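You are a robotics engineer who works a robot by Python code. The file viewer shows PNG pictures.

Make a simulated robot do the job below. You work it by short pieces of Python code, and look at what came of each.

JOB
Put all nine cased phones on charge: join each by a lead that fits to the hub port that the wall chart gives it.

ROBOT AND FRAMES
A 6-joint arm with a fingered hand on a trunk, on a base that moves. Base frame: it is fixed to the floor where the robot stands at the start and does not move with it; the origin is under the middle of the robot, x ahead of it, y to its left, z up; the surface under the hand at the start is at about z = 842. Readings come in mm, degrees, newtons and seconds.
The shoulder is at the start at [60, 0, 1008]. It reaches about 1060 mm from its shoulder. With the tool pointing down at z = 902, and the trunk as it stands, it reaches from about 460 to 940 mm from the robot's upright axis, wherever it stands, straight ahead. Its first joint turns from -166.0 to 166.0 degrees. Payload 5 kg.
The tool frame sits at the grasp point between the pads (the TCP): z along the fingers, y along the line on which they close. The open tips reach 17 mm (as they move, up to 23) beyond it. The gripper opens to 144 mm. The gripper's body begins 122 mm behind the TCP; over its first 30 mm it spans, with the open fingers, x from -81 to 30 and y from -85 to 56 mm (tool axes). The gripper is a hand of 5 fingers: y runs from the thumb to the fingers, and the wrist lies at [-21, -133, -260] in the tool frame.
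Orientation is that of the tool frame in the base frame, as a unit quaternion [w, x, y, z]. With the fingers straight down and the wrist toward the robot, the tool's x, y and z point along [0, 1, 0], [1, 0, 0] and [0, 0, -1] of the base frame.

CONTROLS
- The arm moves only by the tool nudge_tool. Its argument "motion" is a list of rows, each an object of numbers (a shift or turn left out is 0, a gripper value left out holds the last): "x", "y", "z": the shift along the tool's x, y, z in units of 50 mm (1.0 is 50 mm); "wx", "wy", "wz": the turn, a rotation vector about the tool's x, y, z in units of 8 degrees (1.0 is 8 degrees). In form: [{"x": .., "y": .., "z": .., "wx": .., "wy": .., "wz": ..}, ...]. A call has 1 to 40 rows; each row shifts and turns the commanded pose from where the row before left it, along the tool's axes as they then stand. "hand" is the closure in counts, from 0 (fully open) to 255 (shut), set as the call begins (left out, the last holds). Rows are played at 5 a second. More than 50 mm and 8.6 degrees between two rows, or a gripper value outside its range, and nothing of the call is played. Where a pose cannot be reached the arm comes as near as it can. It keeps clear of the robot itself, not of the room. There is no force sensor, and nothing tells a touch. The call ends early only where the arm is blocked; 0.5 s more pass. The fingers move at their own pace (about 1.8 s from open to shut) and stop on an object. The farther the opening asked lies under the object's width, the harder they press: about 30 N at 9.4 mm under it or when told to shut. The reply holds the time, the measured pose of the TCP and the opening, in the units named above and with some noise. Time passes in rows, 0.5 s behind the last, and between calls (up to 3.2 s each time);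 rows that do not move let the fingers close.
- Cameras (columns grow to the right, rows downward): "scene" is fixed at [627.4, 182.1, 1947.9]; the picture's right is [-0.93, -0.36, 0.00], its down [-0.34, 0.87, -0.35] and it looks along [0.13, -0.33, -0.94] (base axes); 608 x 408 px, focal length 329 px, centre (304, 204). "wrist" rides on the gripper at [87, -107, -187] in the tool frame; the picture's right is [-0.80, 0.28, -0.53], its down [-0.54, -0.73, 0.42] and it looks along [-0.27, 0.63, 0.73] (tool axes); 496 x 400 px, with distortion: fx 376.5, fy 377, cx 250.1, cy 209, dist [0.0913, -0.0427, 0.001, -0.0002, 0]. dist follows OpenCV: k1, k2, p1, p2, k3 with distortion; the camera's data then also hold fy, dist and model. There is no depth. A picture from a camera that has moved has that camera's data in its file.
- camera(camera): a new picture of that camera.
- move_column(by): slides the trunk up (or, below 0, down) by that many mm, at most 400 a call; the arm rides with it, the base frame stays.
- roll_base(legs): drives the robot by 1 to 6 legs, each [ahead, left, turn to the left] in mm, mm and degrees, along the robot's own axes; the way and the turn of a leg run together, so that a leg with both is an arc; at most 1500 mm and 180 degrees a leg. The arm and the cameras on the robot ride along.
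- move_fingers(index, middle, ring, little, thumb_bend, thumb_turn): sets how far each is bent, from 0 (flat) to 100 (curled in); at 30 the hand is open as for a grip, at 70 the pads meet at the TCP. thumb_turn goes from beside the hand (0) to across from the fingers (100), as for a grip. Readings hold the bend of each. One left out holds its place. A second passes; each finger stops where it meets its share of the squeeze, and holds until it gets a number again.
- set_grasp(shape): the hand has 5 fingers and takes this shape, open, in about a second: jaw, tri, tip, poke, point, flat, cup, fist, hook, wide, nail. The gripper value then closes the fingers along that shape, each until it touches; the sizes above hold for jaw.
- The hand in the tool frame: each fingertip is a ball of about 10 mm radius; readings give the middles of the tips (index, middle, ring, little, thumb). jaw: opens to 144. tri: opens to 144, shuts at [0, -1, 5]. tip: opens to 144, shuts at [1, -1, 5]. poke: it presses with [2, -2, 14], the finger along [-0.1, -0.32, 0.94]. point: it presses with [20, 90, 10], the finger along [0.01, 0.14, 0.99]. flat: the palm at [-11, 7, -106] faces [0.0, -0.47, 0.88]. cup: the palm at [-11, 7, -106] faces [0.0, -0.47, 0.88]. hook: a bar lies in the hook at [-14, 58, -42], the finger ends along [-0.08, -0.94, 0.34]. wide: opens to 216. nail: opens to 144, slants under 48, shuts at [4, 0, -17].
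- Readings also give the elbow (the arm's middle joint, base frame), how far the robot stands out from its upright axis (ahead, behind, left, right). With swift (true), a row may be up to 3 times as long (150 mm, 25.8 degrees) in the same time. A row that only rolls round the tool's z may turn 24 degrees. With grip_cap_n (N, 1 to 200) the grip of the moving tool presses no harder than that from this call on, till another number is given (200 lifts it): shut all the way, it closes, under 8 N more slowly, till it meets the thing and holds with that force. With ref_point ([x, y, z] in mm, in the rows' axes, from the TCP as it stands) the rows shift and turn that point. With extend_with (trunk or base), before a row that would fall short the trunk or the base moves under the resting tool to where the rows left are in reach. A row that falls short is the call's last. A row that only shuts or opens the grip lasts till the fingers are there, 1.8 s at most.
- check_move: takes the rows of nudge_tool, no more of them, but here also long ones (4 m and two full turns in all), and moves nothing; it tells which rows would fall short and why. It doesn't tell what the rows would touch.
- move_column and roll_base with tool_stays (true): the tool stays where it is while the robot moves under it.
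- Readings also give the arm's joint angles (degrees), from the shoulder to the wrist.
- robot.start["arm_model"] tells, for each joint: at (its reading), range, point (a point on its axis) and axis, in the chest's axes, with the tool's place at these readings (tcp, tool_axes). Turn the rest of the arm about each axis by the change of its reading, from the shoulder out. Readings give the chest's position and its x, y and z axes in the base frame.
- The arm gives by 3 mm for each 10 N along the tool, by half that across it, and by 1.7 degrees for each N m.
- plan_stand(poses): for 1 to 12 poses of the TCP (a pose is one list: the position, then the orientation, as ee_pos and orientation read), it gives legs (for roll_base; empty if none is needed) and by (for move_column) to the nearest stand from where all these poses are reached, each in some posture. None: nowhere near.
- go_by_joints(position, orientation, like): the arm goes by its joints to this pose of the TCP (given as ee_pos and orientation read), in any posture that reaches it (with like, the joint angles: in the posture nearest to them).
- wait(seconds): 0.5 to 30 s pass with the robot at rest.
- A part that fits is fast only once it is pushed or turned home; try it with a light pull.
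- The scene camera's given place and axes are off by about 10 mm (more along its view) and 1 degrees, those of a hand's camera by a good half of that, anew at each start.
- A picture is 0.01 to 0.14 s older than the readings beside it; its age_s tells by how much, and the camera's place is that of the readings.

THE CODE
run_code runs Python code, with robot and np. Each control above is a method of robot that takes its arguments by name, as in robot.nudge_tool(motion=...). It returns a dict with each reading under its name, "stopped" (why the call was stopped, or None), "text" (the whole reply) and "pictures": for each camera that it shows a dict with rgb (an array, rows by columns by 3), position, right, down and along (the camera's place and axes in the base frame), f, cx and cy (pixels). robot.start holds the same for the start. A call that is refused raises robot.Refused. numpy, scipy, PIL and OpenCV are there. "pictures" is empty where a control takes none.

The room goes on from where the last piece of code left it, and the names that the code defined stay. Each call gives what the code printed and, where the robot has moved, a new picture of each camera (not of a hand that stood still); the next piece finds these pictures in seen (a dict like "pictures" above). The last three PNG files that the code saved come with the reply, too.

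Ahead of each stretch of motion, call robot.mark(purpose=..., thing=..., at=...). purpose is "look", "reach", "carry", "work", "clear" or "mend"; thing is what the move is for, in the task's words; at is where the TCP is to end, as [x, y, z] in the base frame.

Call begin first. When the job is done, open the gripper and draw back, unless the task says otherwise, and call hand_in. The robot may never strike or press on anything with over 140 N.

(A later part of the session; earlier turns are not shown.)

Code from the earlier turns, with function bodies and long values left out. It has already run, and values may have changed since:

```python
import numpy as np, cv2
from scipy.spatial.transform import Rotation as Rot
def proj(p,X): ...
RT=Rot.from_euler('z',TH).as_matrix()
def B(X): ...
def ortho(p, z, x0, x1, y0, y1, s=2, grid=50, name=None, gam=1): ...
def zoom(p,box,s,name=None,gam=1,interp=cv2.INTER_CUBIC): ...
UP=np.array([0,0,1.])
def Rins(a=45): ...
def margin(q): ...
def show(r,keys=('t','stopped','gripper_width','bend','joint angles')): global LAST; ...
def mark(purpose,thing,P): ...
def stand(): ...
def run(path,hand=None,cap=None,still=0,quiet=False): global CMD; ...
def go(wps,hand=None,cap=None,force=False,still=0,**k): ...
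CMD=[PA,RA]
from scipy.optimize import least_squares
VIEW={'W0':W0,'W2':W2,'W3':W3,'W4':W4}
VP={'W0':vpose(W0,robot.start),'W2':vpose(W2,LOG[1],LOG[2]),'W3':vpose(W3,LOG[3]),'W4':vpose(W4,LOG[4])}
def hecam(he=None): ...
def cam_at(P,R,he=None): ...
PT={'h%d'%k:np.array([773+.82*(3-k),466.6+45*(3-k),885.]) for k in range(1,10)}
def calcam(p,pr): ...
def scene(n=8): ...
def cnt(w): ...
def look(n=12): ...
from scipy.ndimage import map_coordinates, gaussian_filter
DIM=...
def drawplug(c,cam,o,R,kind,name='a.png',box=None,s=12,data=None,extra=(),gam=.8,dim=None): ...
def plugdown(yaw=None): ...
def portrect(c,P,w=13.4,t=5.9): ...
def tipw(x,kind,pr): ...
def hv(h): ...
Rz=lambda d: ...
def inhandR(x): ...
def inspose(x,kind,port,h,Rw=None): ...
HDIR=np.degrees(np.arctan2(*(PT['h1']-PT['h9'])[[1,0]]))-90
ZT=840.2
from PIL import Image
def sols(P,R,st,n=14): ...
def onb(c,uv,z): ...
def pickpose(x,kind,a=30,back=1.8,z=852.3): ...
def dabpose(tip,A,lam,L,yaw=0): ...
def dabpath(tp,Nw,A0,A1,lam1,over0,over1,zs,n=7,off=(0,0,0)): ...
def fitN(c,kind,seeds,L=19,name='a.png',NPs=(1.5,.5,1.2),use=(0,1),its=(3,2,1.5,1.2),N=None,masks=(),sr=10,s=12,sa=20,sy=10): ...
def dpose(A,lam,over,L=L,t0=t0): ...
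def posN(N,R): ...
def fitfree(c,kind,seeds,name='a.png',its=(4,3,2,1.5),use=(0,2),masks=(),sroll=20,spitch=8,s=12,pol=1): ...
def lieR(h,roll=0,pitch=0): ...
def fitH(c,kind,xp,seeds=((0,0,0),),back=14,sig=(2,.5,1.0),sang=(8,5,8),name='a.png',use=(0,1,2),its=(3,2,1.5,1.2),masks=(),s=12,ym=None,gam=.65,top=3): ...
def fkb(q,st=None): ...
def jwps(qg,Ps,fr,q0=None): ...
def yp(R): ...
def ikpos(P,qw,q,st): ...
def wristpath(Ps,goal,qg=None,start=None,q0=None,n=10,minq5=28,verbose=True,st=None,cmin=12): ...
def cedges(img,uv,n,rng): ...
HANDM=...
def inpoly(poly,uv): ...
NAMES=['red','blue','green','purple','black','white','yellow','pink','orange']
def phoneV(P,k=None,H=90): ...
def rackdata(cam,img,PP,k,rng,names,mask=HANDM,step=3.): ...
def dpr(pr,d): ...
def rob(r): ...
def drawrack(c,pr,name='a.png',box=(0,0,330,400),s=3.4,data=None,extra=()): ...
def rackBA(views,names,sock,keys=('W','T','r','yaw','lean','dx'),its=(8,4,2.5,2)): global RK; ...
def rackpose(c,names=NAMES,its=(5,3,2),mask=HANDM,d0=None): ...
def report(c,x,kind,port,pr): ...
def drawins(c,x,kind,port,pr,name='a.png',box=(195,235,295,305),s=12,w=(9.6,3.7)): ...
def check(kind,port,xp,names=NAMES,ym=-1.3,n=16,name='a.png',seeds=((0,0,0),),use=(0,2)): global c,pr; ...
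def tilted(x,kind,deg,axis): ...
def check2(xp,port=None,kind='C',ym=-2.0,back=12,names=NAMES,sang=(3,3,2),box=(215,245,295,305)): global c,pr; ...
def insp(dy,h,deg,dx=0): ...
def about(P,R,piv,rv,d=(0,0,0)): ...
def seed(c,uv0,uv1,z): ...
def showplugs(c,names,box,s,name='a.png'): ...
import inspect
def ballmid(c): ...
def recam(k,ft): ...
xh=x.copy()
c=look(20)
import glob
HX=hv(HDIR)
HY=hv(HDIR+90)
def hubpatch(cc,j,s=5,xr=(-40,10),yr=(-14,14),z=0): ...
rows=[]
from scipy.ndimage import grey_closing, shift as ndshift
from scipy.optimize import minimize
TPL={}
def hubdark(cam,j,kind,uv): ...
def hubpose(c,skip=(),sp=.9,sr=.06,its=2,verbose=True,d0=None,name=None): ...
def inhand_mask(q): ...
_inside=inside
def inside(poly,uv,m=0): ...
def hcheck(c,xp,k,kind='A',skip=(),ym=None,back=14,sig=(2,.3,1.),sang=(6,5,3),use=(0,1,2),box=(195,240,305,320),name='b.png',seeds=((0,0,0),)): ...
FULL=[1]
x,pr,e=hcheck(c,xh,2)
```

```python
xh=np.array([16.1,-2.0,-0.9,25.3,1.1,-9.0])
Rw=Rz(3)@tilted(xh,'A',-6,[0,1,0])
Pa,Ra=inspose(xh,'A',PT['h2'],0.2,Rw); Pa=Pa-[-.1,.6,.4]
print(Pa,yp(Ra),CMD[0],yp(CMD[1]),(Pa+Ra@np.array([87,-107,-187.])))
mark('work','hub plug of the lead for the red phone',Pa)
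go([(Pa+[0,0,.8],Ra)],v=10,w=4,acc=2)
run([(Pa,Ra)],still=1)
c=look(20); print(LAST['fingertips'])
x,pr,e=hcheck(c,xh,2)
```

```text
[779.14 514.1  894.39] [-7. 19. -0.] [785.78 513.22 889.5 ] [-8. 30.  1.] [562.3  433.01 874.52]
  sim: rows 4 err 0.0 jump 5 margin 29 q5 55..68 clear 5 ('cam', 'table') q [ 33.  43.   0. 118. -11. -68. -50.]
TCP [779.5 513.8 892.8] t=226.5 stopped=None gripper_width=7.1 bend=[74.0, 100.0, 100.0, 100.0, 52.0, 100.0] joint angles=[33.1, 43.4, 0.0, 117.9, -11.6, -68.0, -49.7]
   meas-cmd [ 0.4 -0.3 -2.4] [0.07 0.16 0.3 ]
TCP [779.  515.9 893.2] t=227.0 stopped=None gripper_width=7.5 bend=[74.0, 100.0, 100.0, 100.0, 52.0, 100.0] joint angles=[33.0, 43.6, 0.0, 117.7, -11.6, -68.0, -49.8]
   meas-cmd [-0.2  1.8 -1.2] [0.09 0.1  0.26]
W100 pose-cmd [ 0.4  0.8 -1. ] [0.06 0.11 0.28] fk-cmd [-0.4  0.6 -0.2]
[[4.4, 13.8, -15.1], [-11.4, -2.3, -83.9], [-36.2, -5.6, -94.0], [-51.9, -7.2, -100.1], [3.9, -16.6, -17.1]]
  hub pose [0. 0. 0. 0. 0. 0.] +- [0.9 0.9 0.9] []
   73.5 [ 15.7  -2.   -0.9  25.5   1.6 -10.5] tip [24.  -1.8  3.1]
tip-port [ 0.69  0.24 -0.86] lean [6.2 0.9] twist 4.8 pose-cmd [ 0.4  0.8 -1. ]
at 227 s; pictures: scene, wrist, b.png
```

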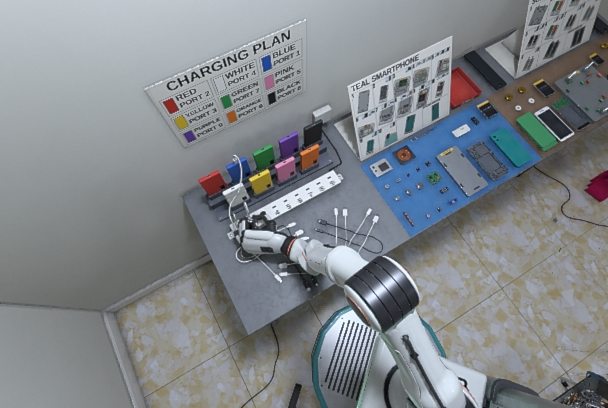

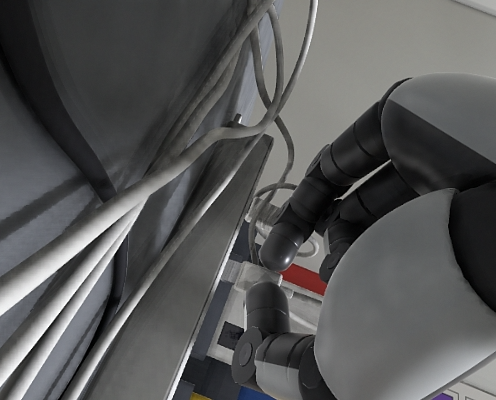

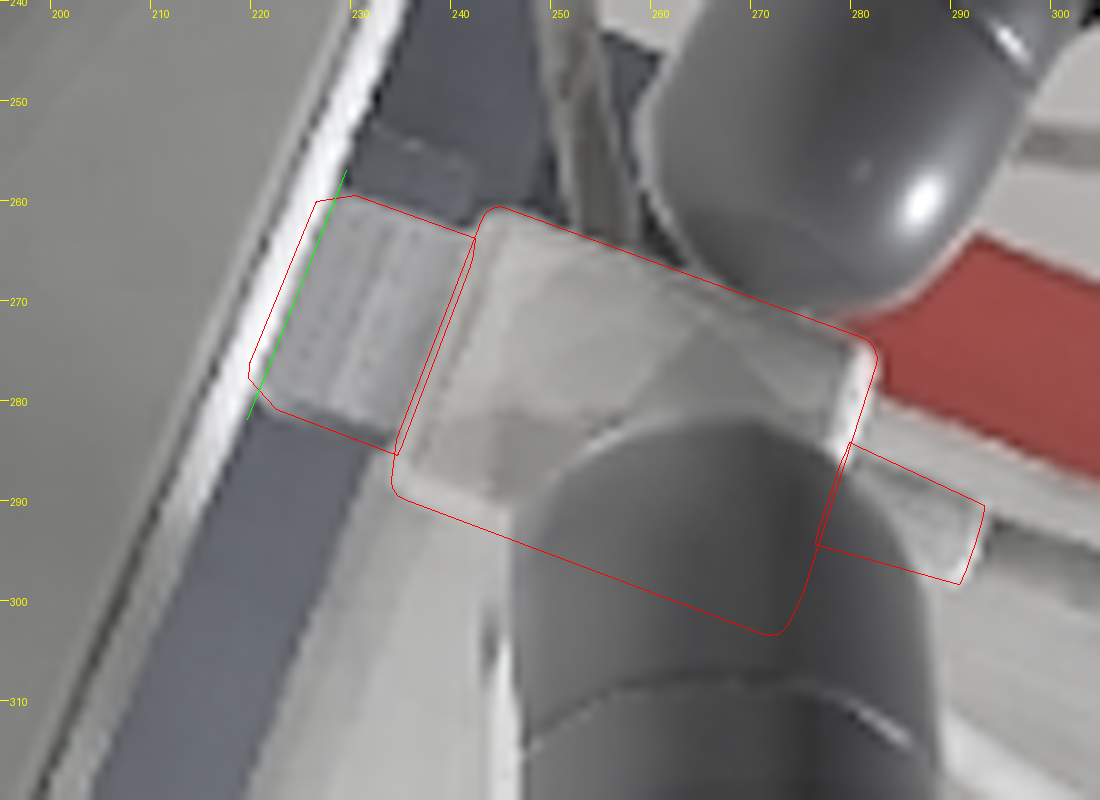

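```python
xh=x.copy()
tip=tipw(xh,'A',CMD)
P1,R1=about(CMD[0],CMD[1],tip,[0,0,0],d=[0,0,-2.0])
P2,R2=about(CMD[0],CMD[1],tip,[0,1.5,0],d=[0,0,-3.8])
run([(P1,R1),(P2,R2)],still=1)
c=look(20); print(LAST['fingertips'])
x,pr,e=hcheck(c,xh,2,sig=(3,.3,1.5))
```

```text
TCP [780.  513.5 890.9] t=228.1 stopped=None gripper_width=7.5 bend=[74.0, 100.0, 100.0, 100.0, 52.0, 100.0] joint angles=[33.0, 43.2, 0.0, 117.2, -12.8, -65.7, -49.2]
   meas-cmd [ 0.3 -0.6  0.5] [-0.23  0.22  0.07]
W101 pose-cmd [ 0.5 -0.4  0.2] [-0.16  0.17  0.08] fk-cmd [ 1.2 -0.2  2.5]
[[5.0, 14.2, -15.0], [-11.4, -2.3, -83.9], [-36.2, -5.6, -94.0], [-51.9, -7.2, -100.1], [3.9, -16.6, -17.1]]
  hub pose [0. 0. 0. 0. 0. 0.] +- [0.9 0.9 0.9] []
   73.2 [ 15.3  -2.4  -1.6  24.1   0.1 -11.2] tip [23.7 -2.4  2.1]
tip-port [-0.15 -1.59 -2.75] lean [ 3.1 -0.7] twist 5.2 pose-cmd [ 0.5 -0.4  0.2]
at 228 s; pictures: scene, wrist, b.png
```

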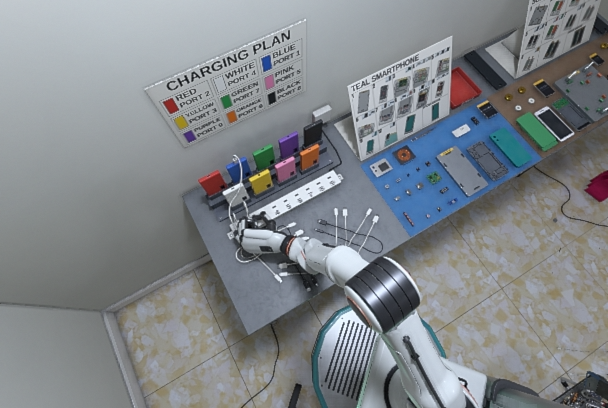

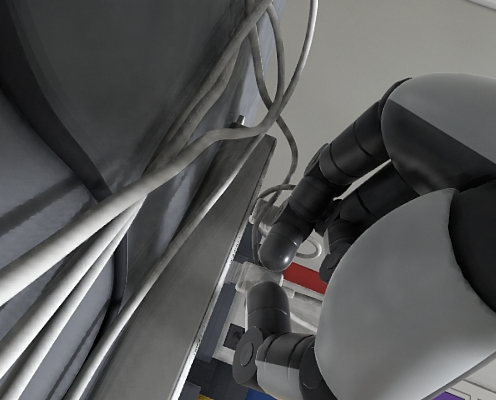

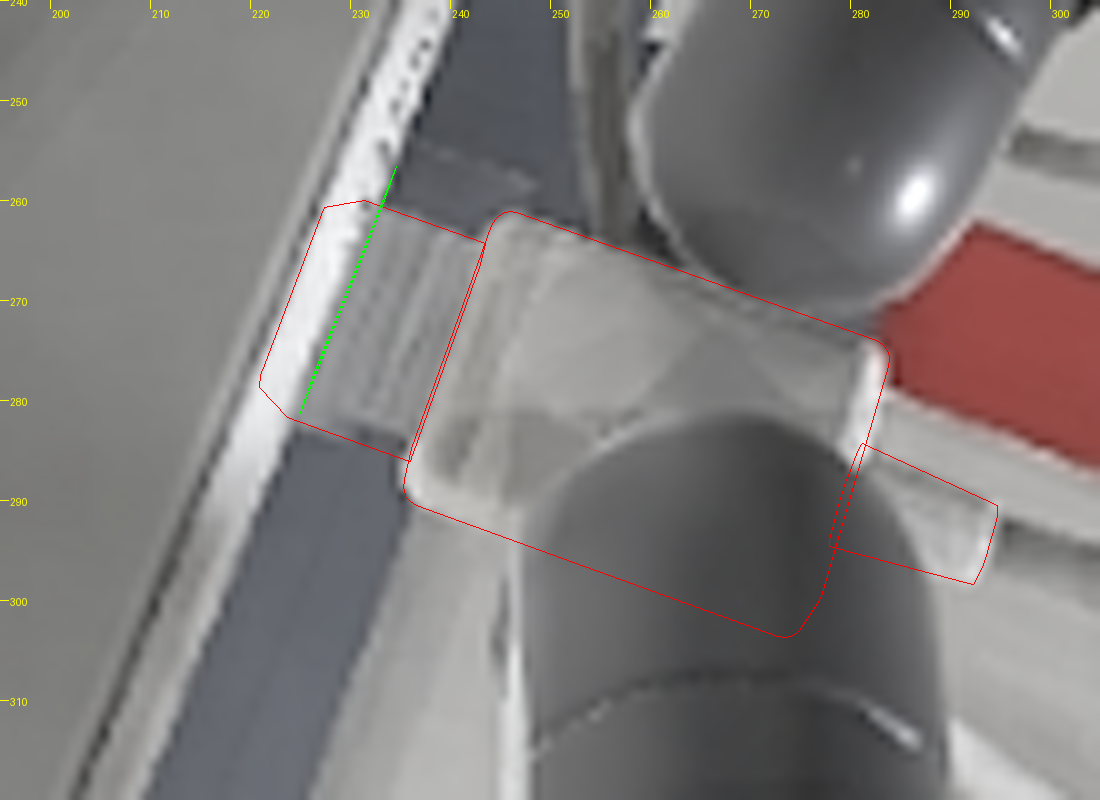

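```python
xh=x.copy()
tip=tipw(xh,'A',CMD)
P1,R1=about(CMD[0],CMD[1],tip,[0,.5,1.5],d=[0,.3,-2.0])
P2,R2=about(CMD[0],CMD[1],tip,[0,1.5,3],d=[0,.5,-4.5])
run([(P1,R1),(P2,R2)],still=1)
c=look(20); print(LAST['fingertips'])
x,pr,e=hcheck(c,xh,2,sig=(4,.3,1.5),seeds=((0,0,0,0),(0,0,0,-2),(0,0,0,-4)))
```

```text
TCP [779.4 516.3 886. ] t=229.2 stopped=None gripper_width=7.1 bend=[74.0, 100.0, 100.0, 100.0, 53.0, 100.0] joint angles=[34.6, 43.5, 0.0, 116.0, -19.4, -64.3, -46.3]
   meas-cmd [-0.9  1.3  0.2] [-0.09  0.1  -0.02]
W102 pose-cmd [-0.9  0.4 -0.4] [-0.11  0.12 -0.  ] fk-cmd [-0.1 -0.3  1.7]
[[4.1, 12.7, -15.1], [-11.4, -2.3, -83.9], [-36.2, -5.6, -94.0], [-51.9, -7.2, -100.1], [2.3, -16.8, -16.3]]
  hub pose [-0.07  0.22 -0.24  0.01  0.   -0.  ] +- [0.9 0.9 0.1] [('d1', np.float64(0.69), [-8.2, 21.2]), ('p3', np.float64(0.66), [-8.2, 21.1])]
   55.3 [ 11.5  -2.7  -2.2  26.3  -1.2 -11.7] tip [19.7 -2.9  1.9]
tip-port [-0.29 -0.55 -4.33] lean [ 3.7 -1.9] twist 8.6 pose-cmd [-1.   0.6 -0.6]
at 229 s; pictures: scene, wrist, b.png
```

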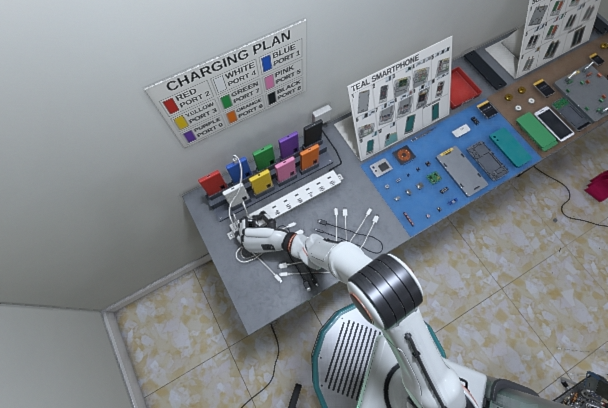

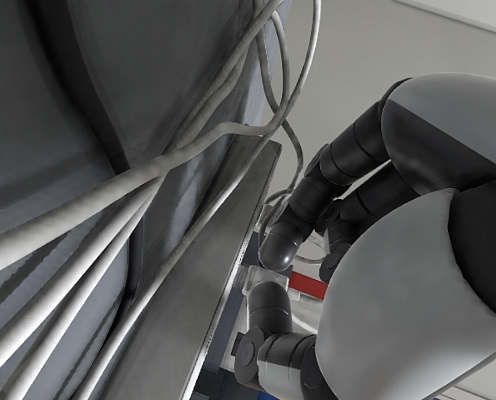

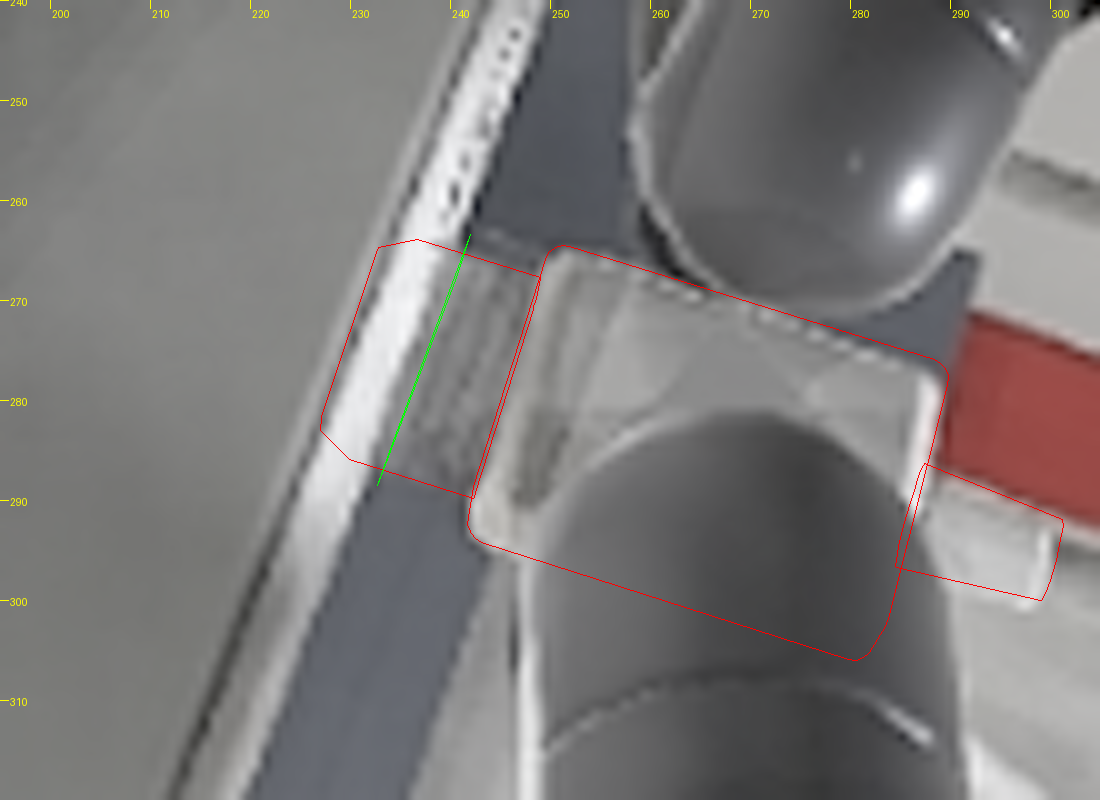

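```python
BMn=np.array([3.6,-0.3,-16.6])
def shoulder(port,kind,expo,A=28,yaw=0,lean=(0,0),up=3.5):
    R=Rz(HDIR+yaw)@Rins(A); L=expo+DIM[kind]['Lb']
    G=np.array(port)+UP*(L+up)-np.r_[np.radians(lean),0]*(L+DIM[kind]['Ls']-expo)
    return G-R@BMn,R
Ps,Rs=shoulder(PT['h2'],'A',4.8,A=28,yaw=7,lean=(2,0))
mark('work','hub plug of the lead for the red phone',Ps-UP*5)
run([tuple(CMD)],hand=cnt(23))
go([(Ps+[-5,0,-3],Rot.from_matrix([Rs,CMD[1]]).mean().as_matrix()),(Ps,Rs)],v=12,w=6,acc=2)
c=look(16); print(LAST['fingertips'],ballmid(c))
pr=hubpose(c,skip=('p1','p2'))
cam=cam_at(*pr)
def seated(c,cam,kind,port,expo=0,name='b.png',box=(180,220,310,340),s=8):
    R=plugdown(); drawplug(c,cam,B(np.array(port)+UP*expo),RT@R,kind,name,box=box,s=s,gam=.65)
seated(c,cam,'A',PT['h2'],4.8)
```

```text
TCP [780.1 514.9 883.8] t=230.4 stopped=None gripper_width=23.7 bend=[72.0, 93.0, 95.0, 96.0, 48.0, 100.0] joint angles=[34.6, 43.6, 0.0, 116.0, -19.4, -64.4, -46.3]
   meas-cmd [-0.2 -0.1 -2. ] [-0.21  0.16 -0.1 ]
  sim: rows 3 err 0.0 jump 13 margin 32 q5 60..63 clear 17 ('cam', 'table') q [ 40.  43.   0. 109. -45. -60. -30.]
TCP [790.  516.4 896.5] t=231.6 stopped=None gripper_width=23.1 bend=[72.0, 93.0, 95.0, 96.0, 48.0, 100.0] joint angles=[39.5, 42.6, 0.0, 109.1, -45.3, -59.8, -29.5]
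   meas-cmd [ 1.3  0.8 -1. ] [-0.1   0.08  0.13]
W103 pose-cmd [ 1.6 -0.  -0.6] [-0.02  0.06  0.08] fk-cmd [ 0.6 -0.   1. ]
[[2.9, 22.2, -14.5], [-11.9, -5.9, -66.8], [-34.6, -9.4, -79.0], [-52.2, -11.4, -88.2], [2.2, -22.9, -17.8]] (array([773.89, 536.08, 901.2 ]), array([776.13, 490.96, 903.38]))
  hub pose [-1.06  0.5  -0.05  0.03  0.01  0.  ] +- [0.6  0.36 0.14] [('d1', np.float64(0.77), [-0.2, 0.4]), ('d3', np.float64(0.94), [0.0, -0.1]), ('p3', np.float64(0.81), [-0.2, 0.9])]
at 232 s; pictures: scene, wrist, b.png
```

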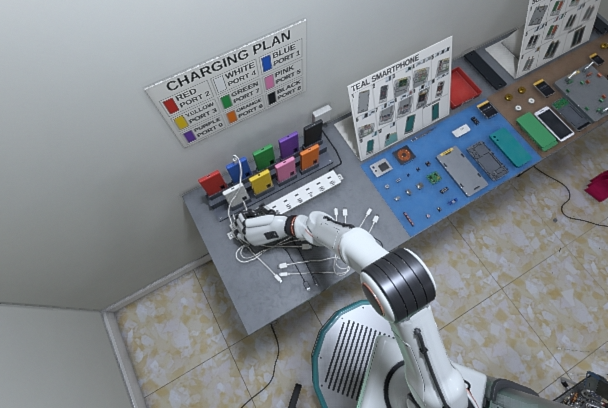

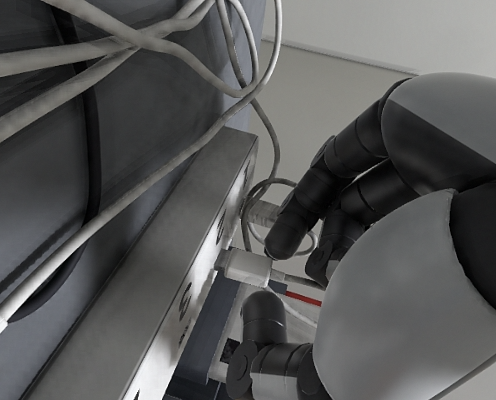

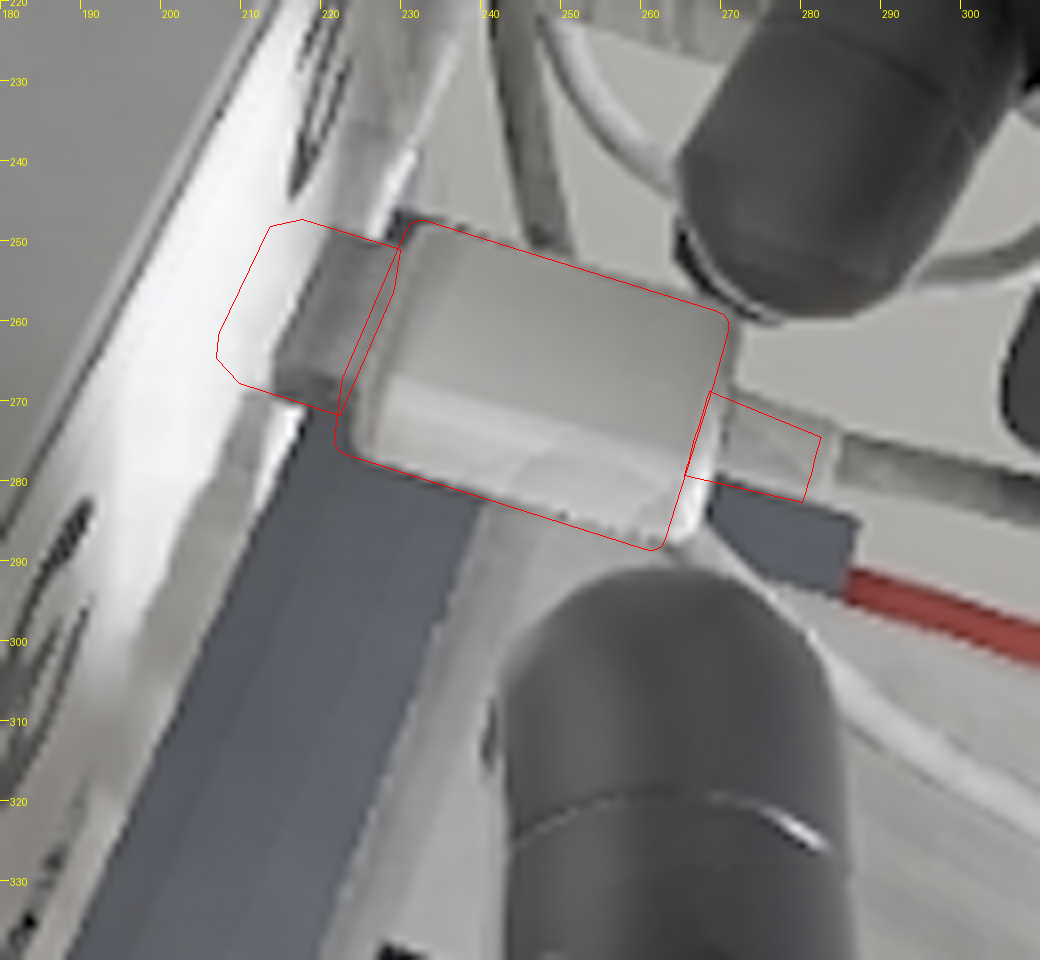

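```python
Ps,Rs=CMD[0]+[-.2,-.3,2.0],CMD[1]
run([(Ps,Rs)])
run([(Ps,Rs)],hand=255,cap=13)
print(LAST['fingertips'])
run([(Ps-UP*d,Rs) for d in (2,5,8,10.5)],still=1)
c=look(16); print(LAST['fingertips'],ballmid(c))
pr=hubpose(c,skip=('p1','p2')); seated(c,cam_at(*pr),'A',PT['h2'],0)
```

```text
TCP [789.6 516.8 898.1] t=232.2 stopped=None gripper_width=23.1 bend=[72.0, 93.0, 95.0, 96.0, 48.0, 100.0] joint angles=[39.5, 42.4, 0.0, 109.3, -45.3, -59.8, -29.5]
   meas-cmd [ 1.1  1.6 -1.4] [-0.1   0.08  0.13]
TCP [789.3 516.4 898.6] t=233.7 stopped=None gripper_width=8.9 bend=[74.0, 97.0, 99.0, 100.0, 52.0, 100.0] joint angles=[39.5, 42.3, 0.0, 109.3, -45.3, -59.7, -29.5]
   meas-cmd [ 0.8  1.2 -0.9] [-0.13  0.06 -0.02]
[[4.8, 13.9, -15.5], [-12.0, -4.6, -76.3], [-34.6, -9.4, -87.1], [-51.1, -10.0, -94.0], [3.0, -16.8, -18.6]]
TCP [788.7 514.9 894.1] t=234.9 stopped=None gripper_width=9.8 bend=[74.0, 100.0, 100.0, 100.0, 51.0, 100.0] joint angles=[39.6, 43.2, 0.0, 108.9, -45.0, -60.1, -29.8]
   meas-cmd [ 0.2 -0.3  5.1] [ 0.02 -0.04  0.02]
W104 pose-cmd [ 0.2 -0.5  4.6] [ 0.01 -0.01  0.04] fk-cmd [ 0.9 -0.6  5.1]
[[4.6, 13.4, -17.2], [-11.8, -2.5, -83.1], [-36.1, -7.1, -92.8], [-52.1, -8.0, -99.6], [2.1, -17.4, -19.4]] (array([770.04, 526.17, 897.69]), array([772.53, 495.46, 900.93]))
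  hub pose [-0.56  0.06 -0.22  0.03  0.01  0.  ] +- [0.71 0.41 0.14] [('d1', np.float64(0.68), [-0.4, 1.0]), ('d3', np.float64(0.93), [0.0, -0.1]), ('p3', np.float64(0.74), [-0.7, 2.3])]
at 235 s; pictures: scene, wrist, b.png
```

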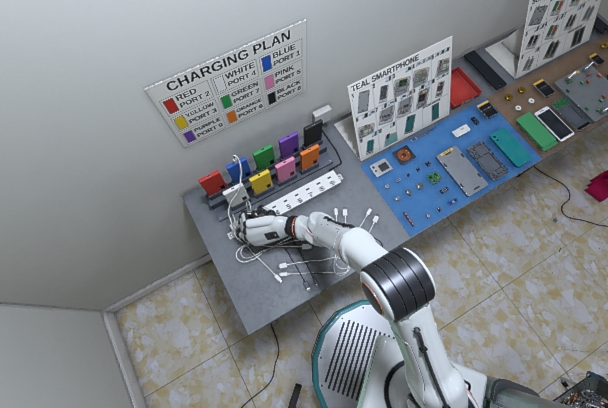

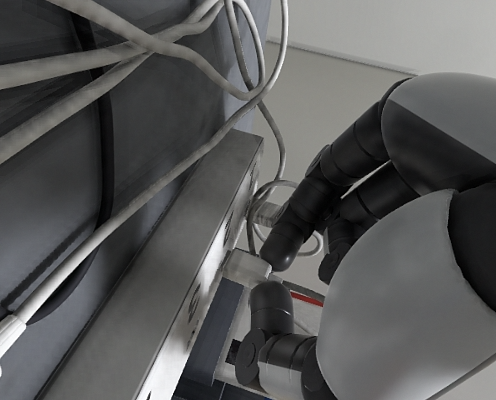

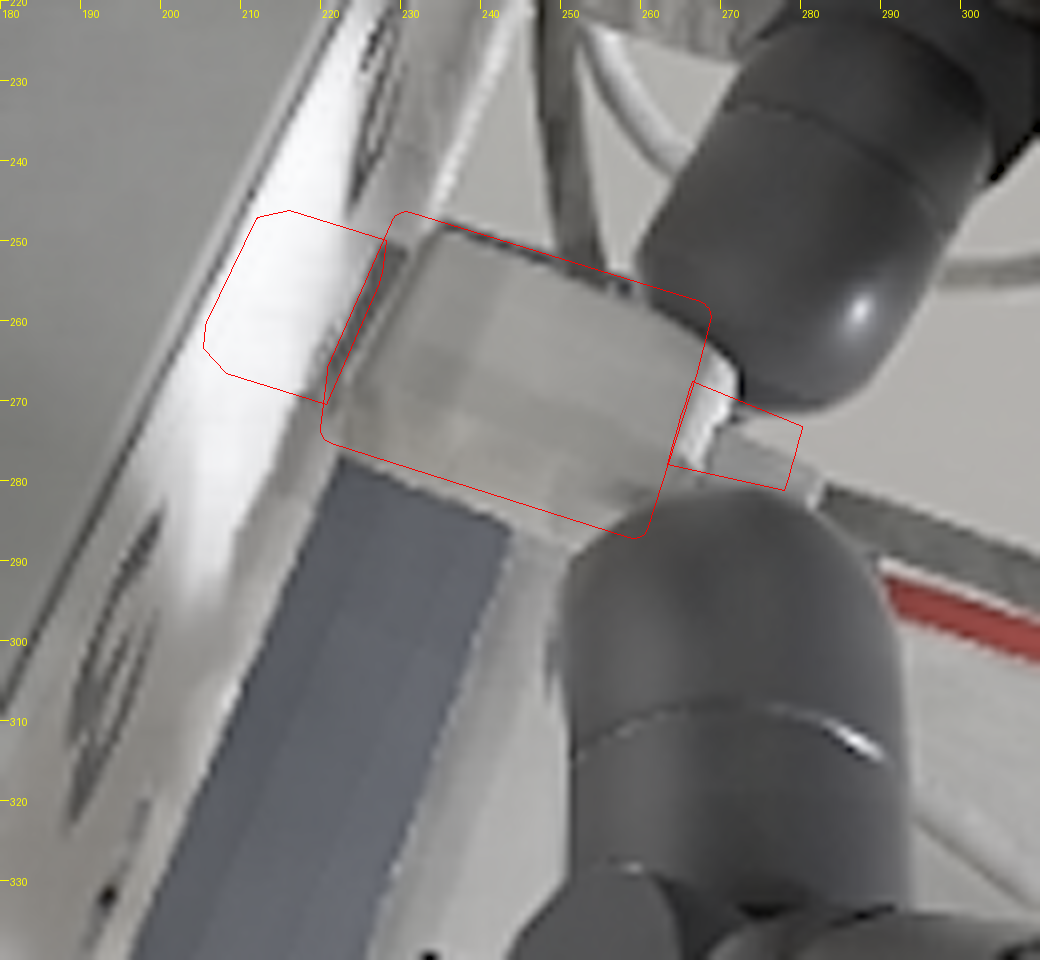

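```python
Pq=CMD[0].copy()
run([(Pq+[.5,1.5,-1.0],Rs),(Pq+[1,2.2,-2.2],Rs),(Pq+[.7,1.5,-3.0],Rs)],still=1)
c=look(16); print(LAST['fingertips'],ballmid(c))
pr=hubpose(c,skip=('p1','p2')); seated(c,cam_at(*pr),'A',PT['h2'],0)
```

```text
TCP [789.7 516.7 891.3] t=236.1 stopped=None gripper_width=10.1 bend=[74.0, 100.0, 100.0, 100.0, 51.0, 100.0] joint angles=[39.4, 43.5, 0.0, 108.7, -44.9, -60.1, -30.0]
   meas-cmd [0.5 0.  5.3] [0.03 0.02 0.2 ]
W105 pose-cmd [ 0.6 -0.3  5.2] [0.03 0.06 0.19] fk-cmd [0.4 0.1 6.2]
[[5.2, 11.6, -17.1], [-11.8, -2.5, -83.1], [-36.1, -7.1, -92.8], [-52.1, -8.0, -99.6], [1.4, -16.9, -19.3]] (array([771.15, 526.04, 894.74]), array([774.09, 497.69, 899.11]))
  hub pose [-0.67  0.66  0.06  0.01  0.   -0.  ] +- [0.72 0.41 0.13] [('d1', np.float64(0.71), [-0.4, 1.5]), ('d3', np.float64(0.94), [0.0, -0.0]), ('p3', np.float64(0.83), [-1.0, 2.6])]
at 236 s; pictures: scene, wrist, b.png
```

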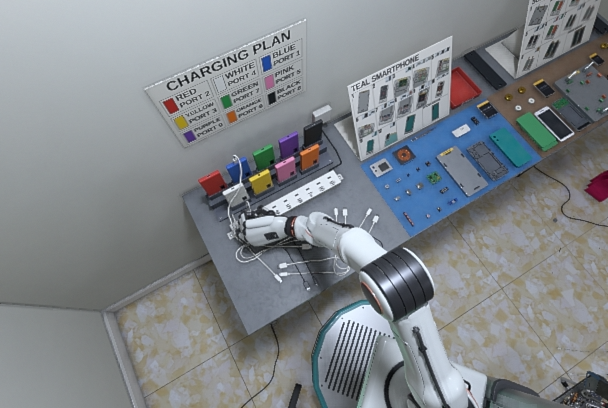

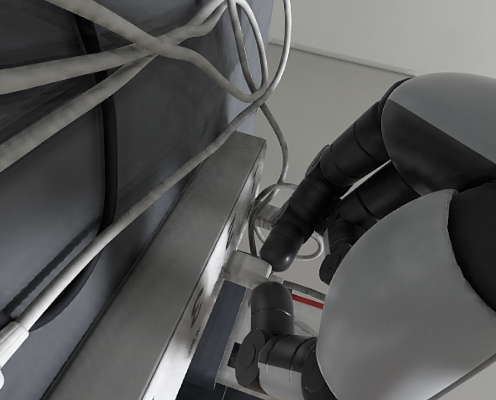

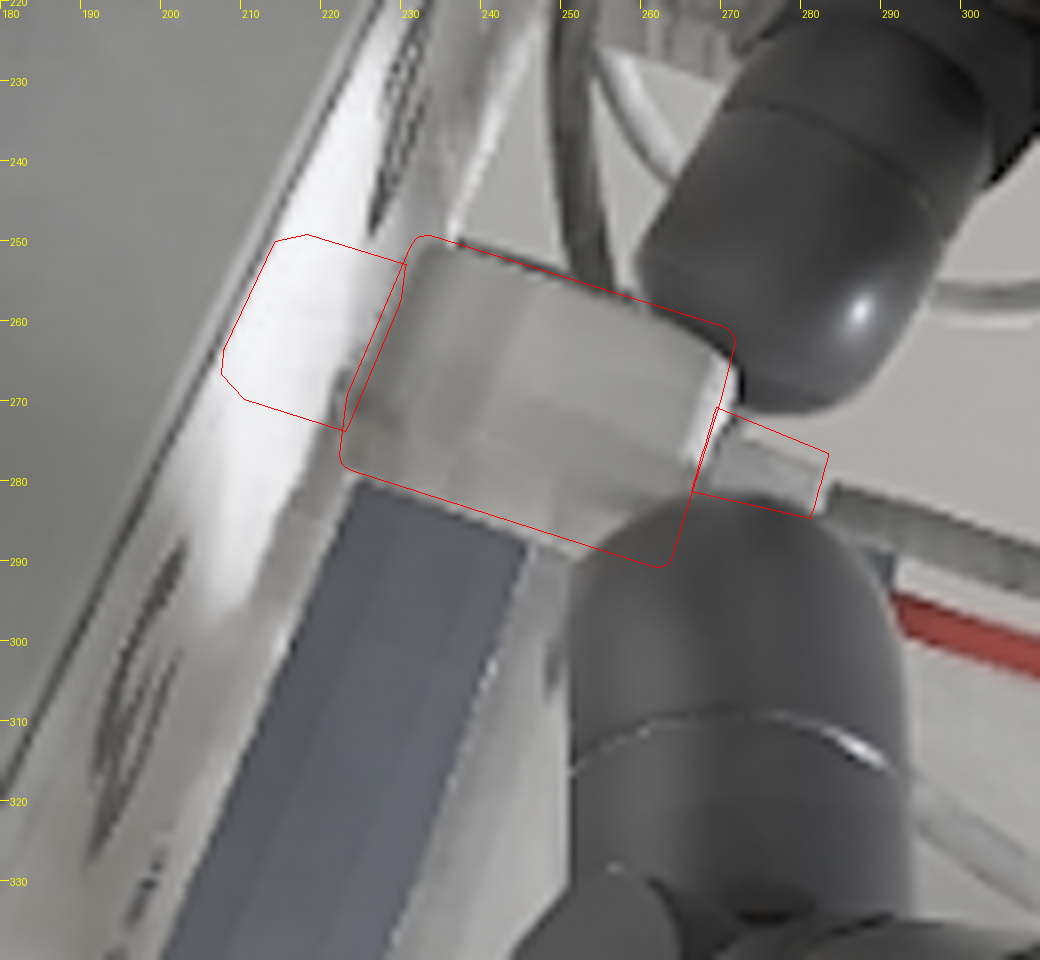

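```python
Pq=CMD[0].copy()
run([(Pq+[0,.4,-1.2],Rs)],still=1)
c=look(10); pr=hubpose(c,skip=('p1','p2')); seated(c,cam_at(*pr),'A',PT['h2'],0,name='a.png')
run([(Pq+[0,0,z],Rs) for z in (2,5,7.5)],still=1)
c=look(10); print(LAST['fingertips'])
pr=hubpose(c,skip=('p1','p2')); seated(c,cam_at(*pr),'A',PT['h2'],0)
```

```text
TCP [789.5 516.8 891.1] t=236.6 stopped=None gripper_width=10.2 bend=[74.0, 100.0, 100.0, 100.0, 51.0, 100.0] joint angles=[39.4, 43.6, 0.0, 108.7, -44.8, -60.1, -30.1]
   meas-cmd [ 0.4 -0.4  6.3] [-0.06 -0.01  0.14]
W106 pose-cmd [ 0.5 -0.7  6.2] [-0.01  0.03  0.16] fk-cmd [ 0.2 -0.5  6.4]
  hub pose [-0.74  0.61  0.07  0.03  0.01 -0.  ] +- [0.72 0.41 0.14] [('d1', np.float64(0.66), [-0.5, 1.5]), ('d3', np.float64(0.93), [0.0, -0.0]), ('p3', np.float64(0.82), [-1.0, 2.7])]
TCP [790.1 517.4 893. ] t=237.5 stopped=None gripper_width=9.2 bend=[74.0, 100.0, 100.0, 100.0, 51.0, 100.0] joint angles=[39.4, 43.0, 0.0, 109.0, -45.1, -59.8, -29.9]
   meas-cmd [ 0.9  0.7 -0.5] [-0.03  0.17  0.21]
W107 pose-cmd [ 0.8 -0.3 -0.7] [-0.08  0.21  0.11] fk-cmd [-0.4 -0.5  1.4]
[[5.2, 11.6, -17.1], [-11.8, -2.5, -83.1], [-36.1, -7.1, -92.8], [-52.1, -8.0, -99.6], [3.4, -17.4, -19.1]]
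  hub pose [-0.87  0.56  0.11  0.03  0.   -0.  ] +- [0.71 0.4  0.14] [('d1', np.float64(0.71), [-0.4, 1.2]), ('d3', np.float64(0.93), [0.0, -0.0]), ('p3', np.float64(0.8), [-1.0, 2.3])]
at 238 s; pictures: scene, wrist, a.png, b.png
```

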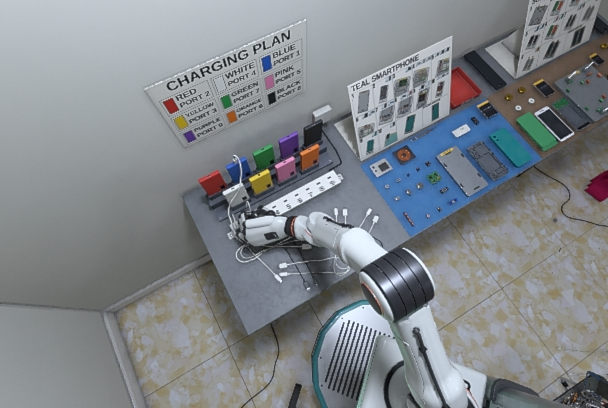

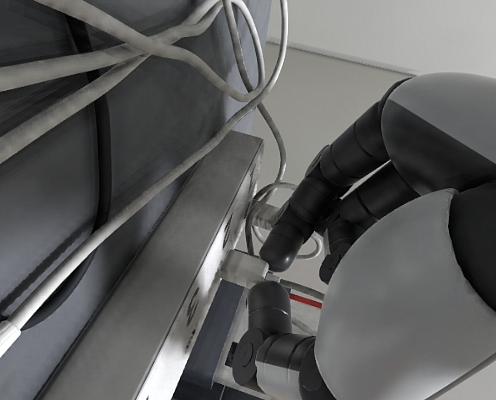

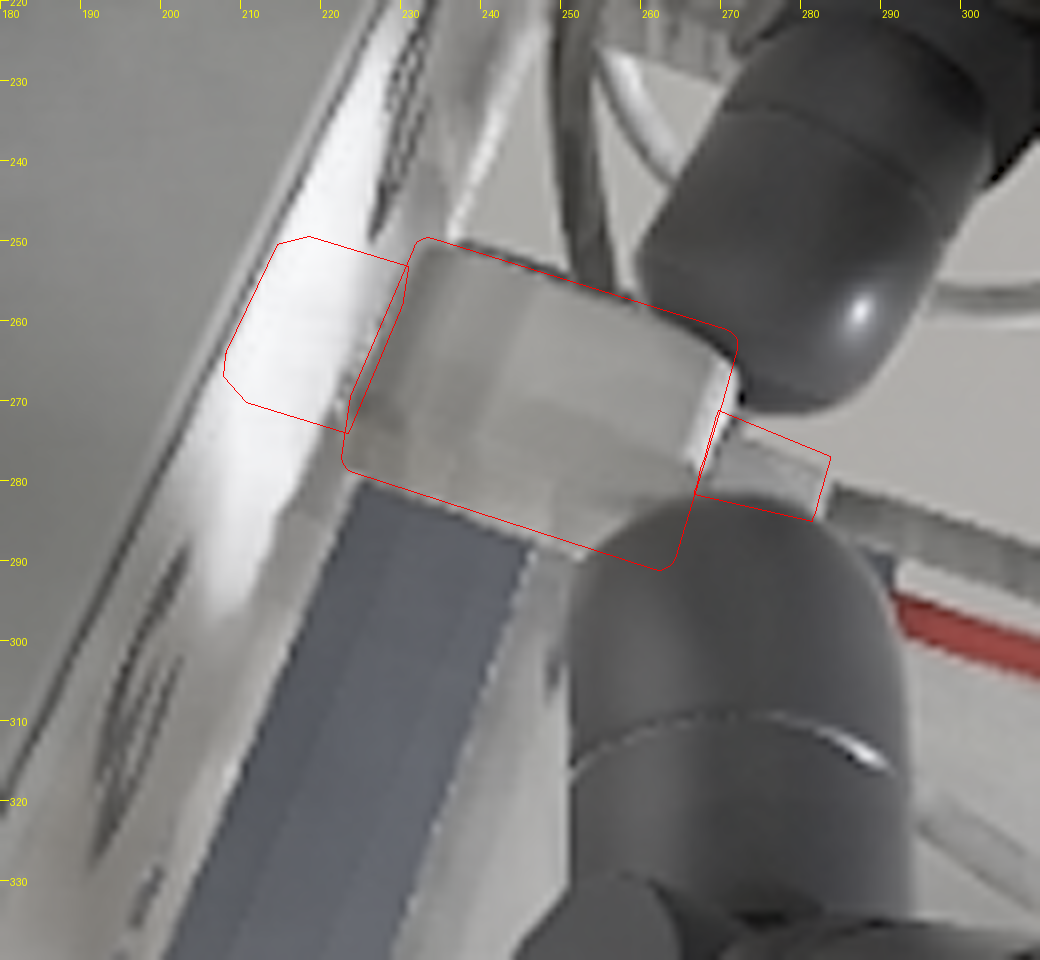

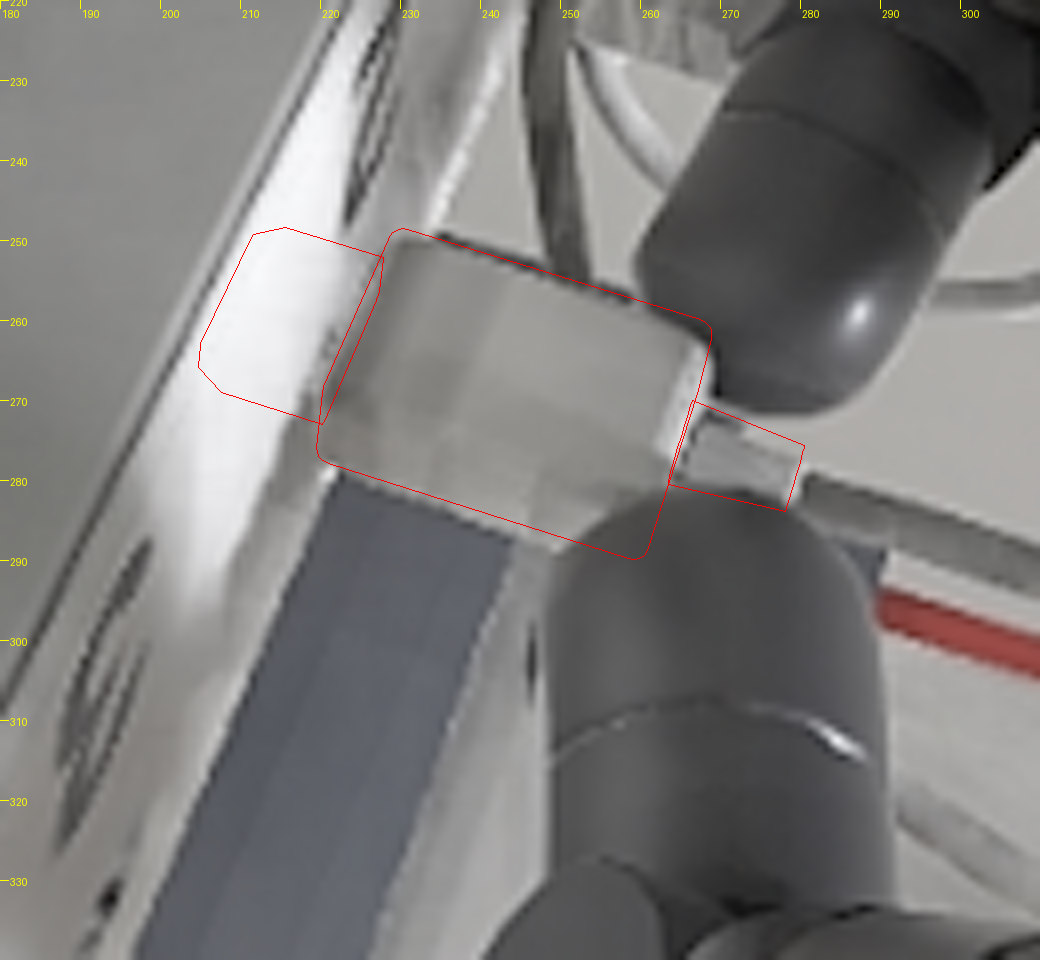

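```python
FULL=[1,2]
sc=scene(12)
ortho(sc,ZT+5,430,900,230,720,s=2.4,name='a.png',gam=.8)
zoom(c,(0,0,496,400),2,'b.png',gam=.7)
```

```text
at 238 s; pictures: a.png, b.png
```

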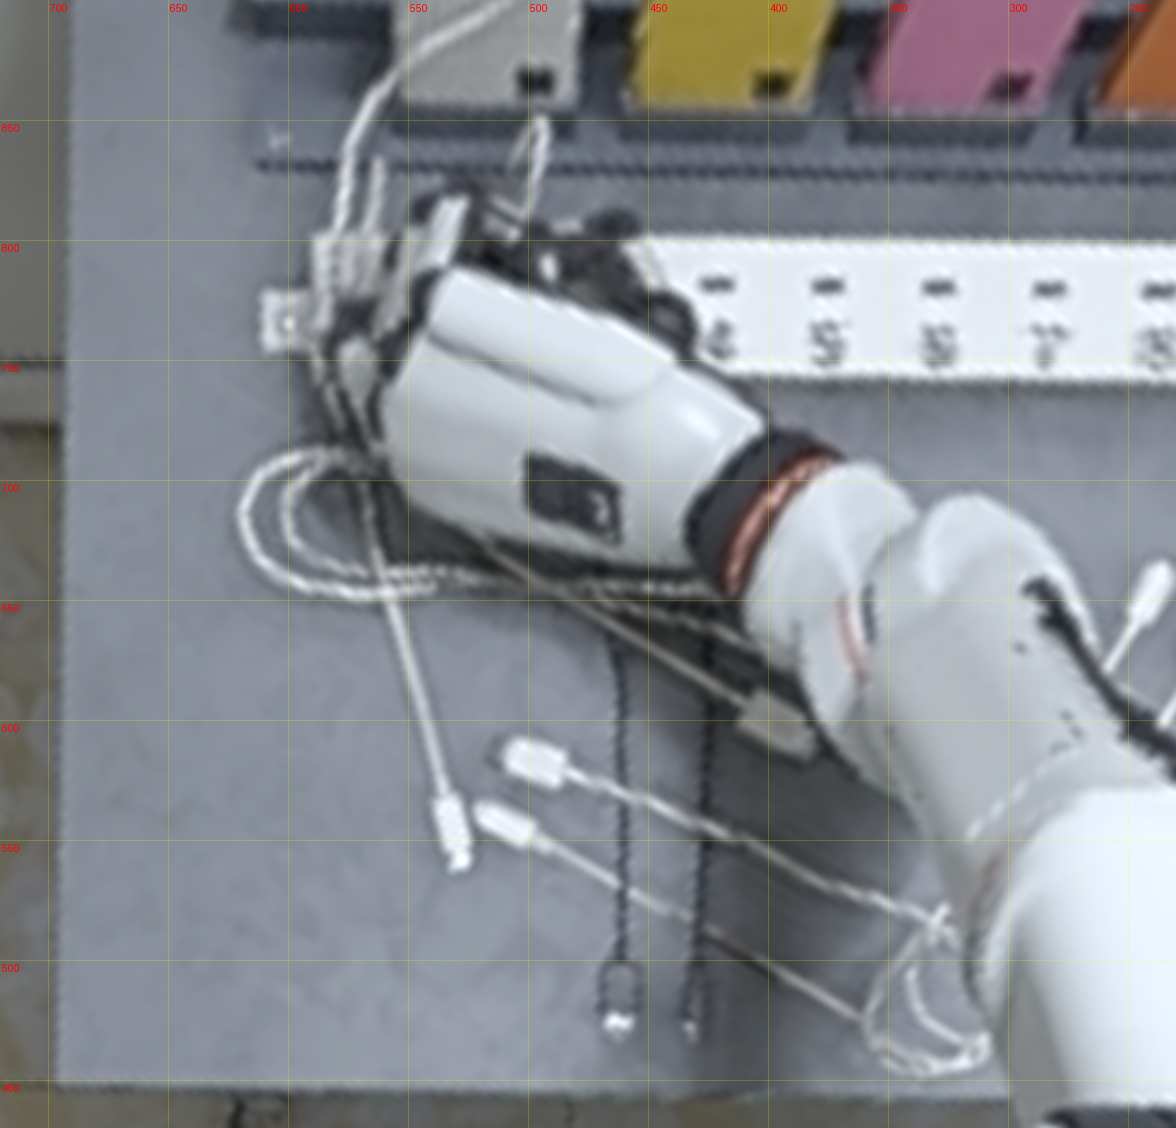

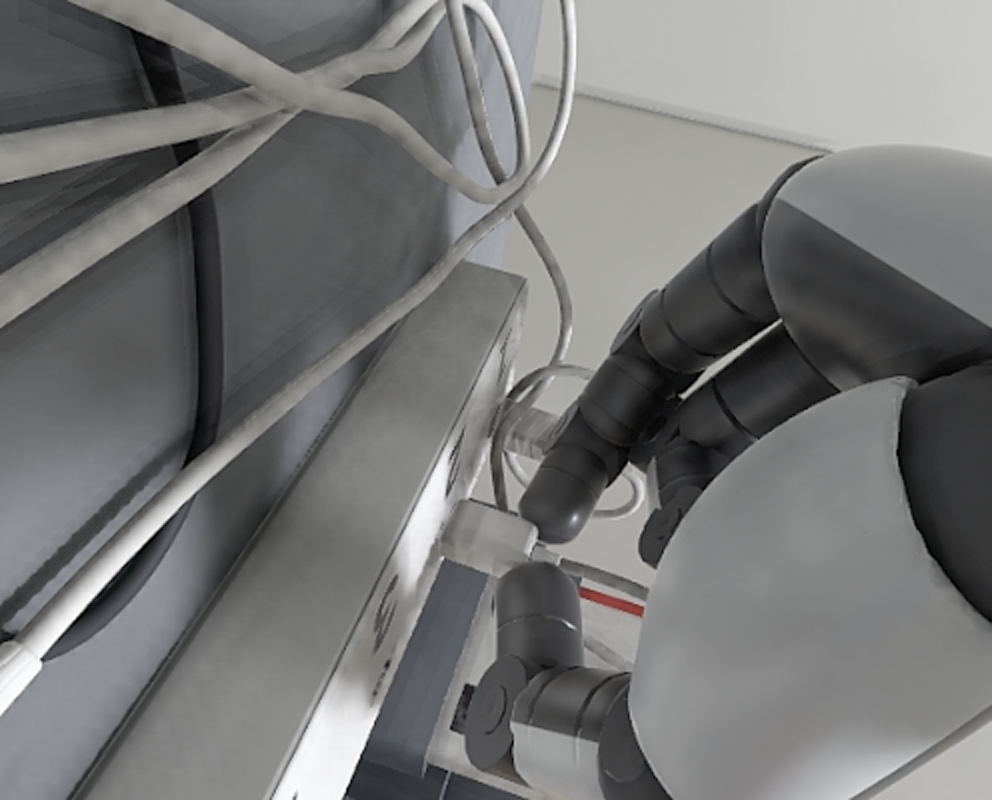

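```python
PK={'L4A':(588,385,-118),'L4C':(620,378,-112),'L3A':(653,382,-92),'L3C':(690,390,-97),'L2C':(552,530,-165),'L5A':(478,463,180),'L5R':(478,433,180),'L6C':(562,519,62),'L6A':(586,507,71),'L7A':(645,210,-28),'L7C':(662,236,-28),'L8A':(562,125,-66),'L8C':(599,130,-66),'L9A':(652,310,38),'L9R':(630,336,38)}
def bestsol(P,R,st,n=8):
    S=sols(P,R,st,n); out={}
    for q,m,cl in S:
        k='-' if q[5]<0 else '+'
        if k not in out or m>out[k][0]: out[k]=(m,q,cl)
    return out
import time; t0=time.time()
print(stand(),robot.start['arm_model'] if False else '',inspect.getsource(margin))
for st in (stand(),(110,330,38.6,1148),(110,250,20,1148),(110,150,20,1148)):
    print(np.round(st))
    s=''
    for n,x_ in PK.items():
        P,R=pickpose(np.array(x_,float),'A',a=25,back=-6,z=850.5); o=bestsol(P,R,st)
        s+=' %s:'%n+','.join('%s%d(%d)'%(k,v[0],abs(v[1][5])) for k,v in sorted(o.items()))
    print(s); s=''
    for n in ['h3','h5','h7','h9']+list(NAMES):
        R=Rins(22); P=PT[n]+UP*20+[8,0,0]; o=bestsol(P,R,st)
        s+=' %s:'%n+','.join('%s%d(%d)'%(k,v[0],abs(v[1][5])) for k,v in sorted(o.items()))
    print(s,round(time.time()-t0))
```

```text
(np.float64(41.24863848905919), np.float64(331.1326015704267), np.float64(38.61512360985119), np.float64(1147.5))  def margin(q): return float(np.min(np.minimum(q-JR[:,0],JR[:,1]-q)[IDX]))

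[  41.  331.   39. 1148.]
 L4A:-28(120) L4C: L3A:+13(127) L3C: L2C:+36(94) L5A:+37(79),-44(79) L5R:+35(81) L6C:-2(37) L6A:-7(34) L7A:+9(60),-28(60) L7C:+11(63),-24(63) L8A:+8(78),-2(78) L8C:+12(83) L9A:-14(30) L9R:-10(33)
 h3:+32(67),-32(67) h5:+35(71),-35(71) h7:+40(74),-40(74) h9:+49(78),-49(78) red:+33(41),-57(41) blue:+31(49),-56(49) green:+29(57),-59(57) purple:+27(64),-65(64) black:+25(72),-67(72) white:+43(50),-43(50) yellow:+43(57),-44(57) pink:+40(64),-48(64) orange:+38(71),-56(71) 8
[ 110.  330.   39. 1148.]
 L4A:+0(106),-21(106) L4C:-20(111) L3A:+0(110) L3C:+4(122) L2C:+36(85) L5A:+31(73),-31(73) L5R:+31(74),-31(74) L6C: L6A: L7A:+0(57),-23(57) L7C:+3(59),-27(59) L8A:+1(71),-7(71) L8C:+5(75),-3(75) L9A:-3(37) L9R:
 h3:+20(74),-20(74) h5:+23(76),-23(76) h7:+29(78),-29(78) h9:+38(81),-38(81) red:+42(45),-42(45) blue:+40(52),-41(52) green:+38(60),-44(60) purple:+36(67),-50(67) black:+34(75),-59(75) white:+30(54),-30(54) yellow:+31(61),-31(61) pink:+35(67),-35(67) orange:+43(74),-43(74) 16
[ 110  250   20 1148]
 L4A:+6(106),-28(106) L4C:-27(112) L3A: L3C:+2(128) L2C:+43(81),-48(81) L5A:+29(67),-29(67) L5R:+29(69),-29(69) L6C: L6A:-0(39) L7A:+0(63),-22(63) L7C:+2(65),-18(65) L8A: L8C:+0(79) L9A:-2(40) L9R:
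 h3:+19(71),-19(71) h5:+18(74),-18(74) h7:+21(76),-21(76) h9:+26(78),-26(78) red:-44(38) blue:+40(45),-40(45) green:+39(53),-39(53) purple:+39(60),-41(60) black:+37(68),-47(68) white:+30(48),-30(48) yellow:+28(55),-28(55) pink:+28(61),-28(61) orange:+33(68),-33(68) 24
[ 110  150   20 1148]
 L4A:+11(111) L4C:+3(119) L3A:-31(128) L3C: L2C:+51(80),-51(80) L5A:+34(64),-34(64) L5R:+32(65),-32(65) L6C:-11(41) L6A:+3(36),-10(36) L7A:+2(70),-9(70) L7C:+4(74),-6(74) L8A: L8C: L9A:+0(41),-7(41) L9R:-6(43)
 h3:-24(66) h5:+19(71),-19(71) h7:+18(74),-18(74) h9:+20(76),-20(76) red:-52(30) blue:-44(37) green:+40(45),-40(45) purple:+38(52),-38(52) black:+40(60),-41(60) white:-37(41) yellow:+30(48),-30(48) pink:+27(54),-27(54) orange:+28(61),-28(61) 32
at 238 s; pictures: none, as the robot has not moved
```

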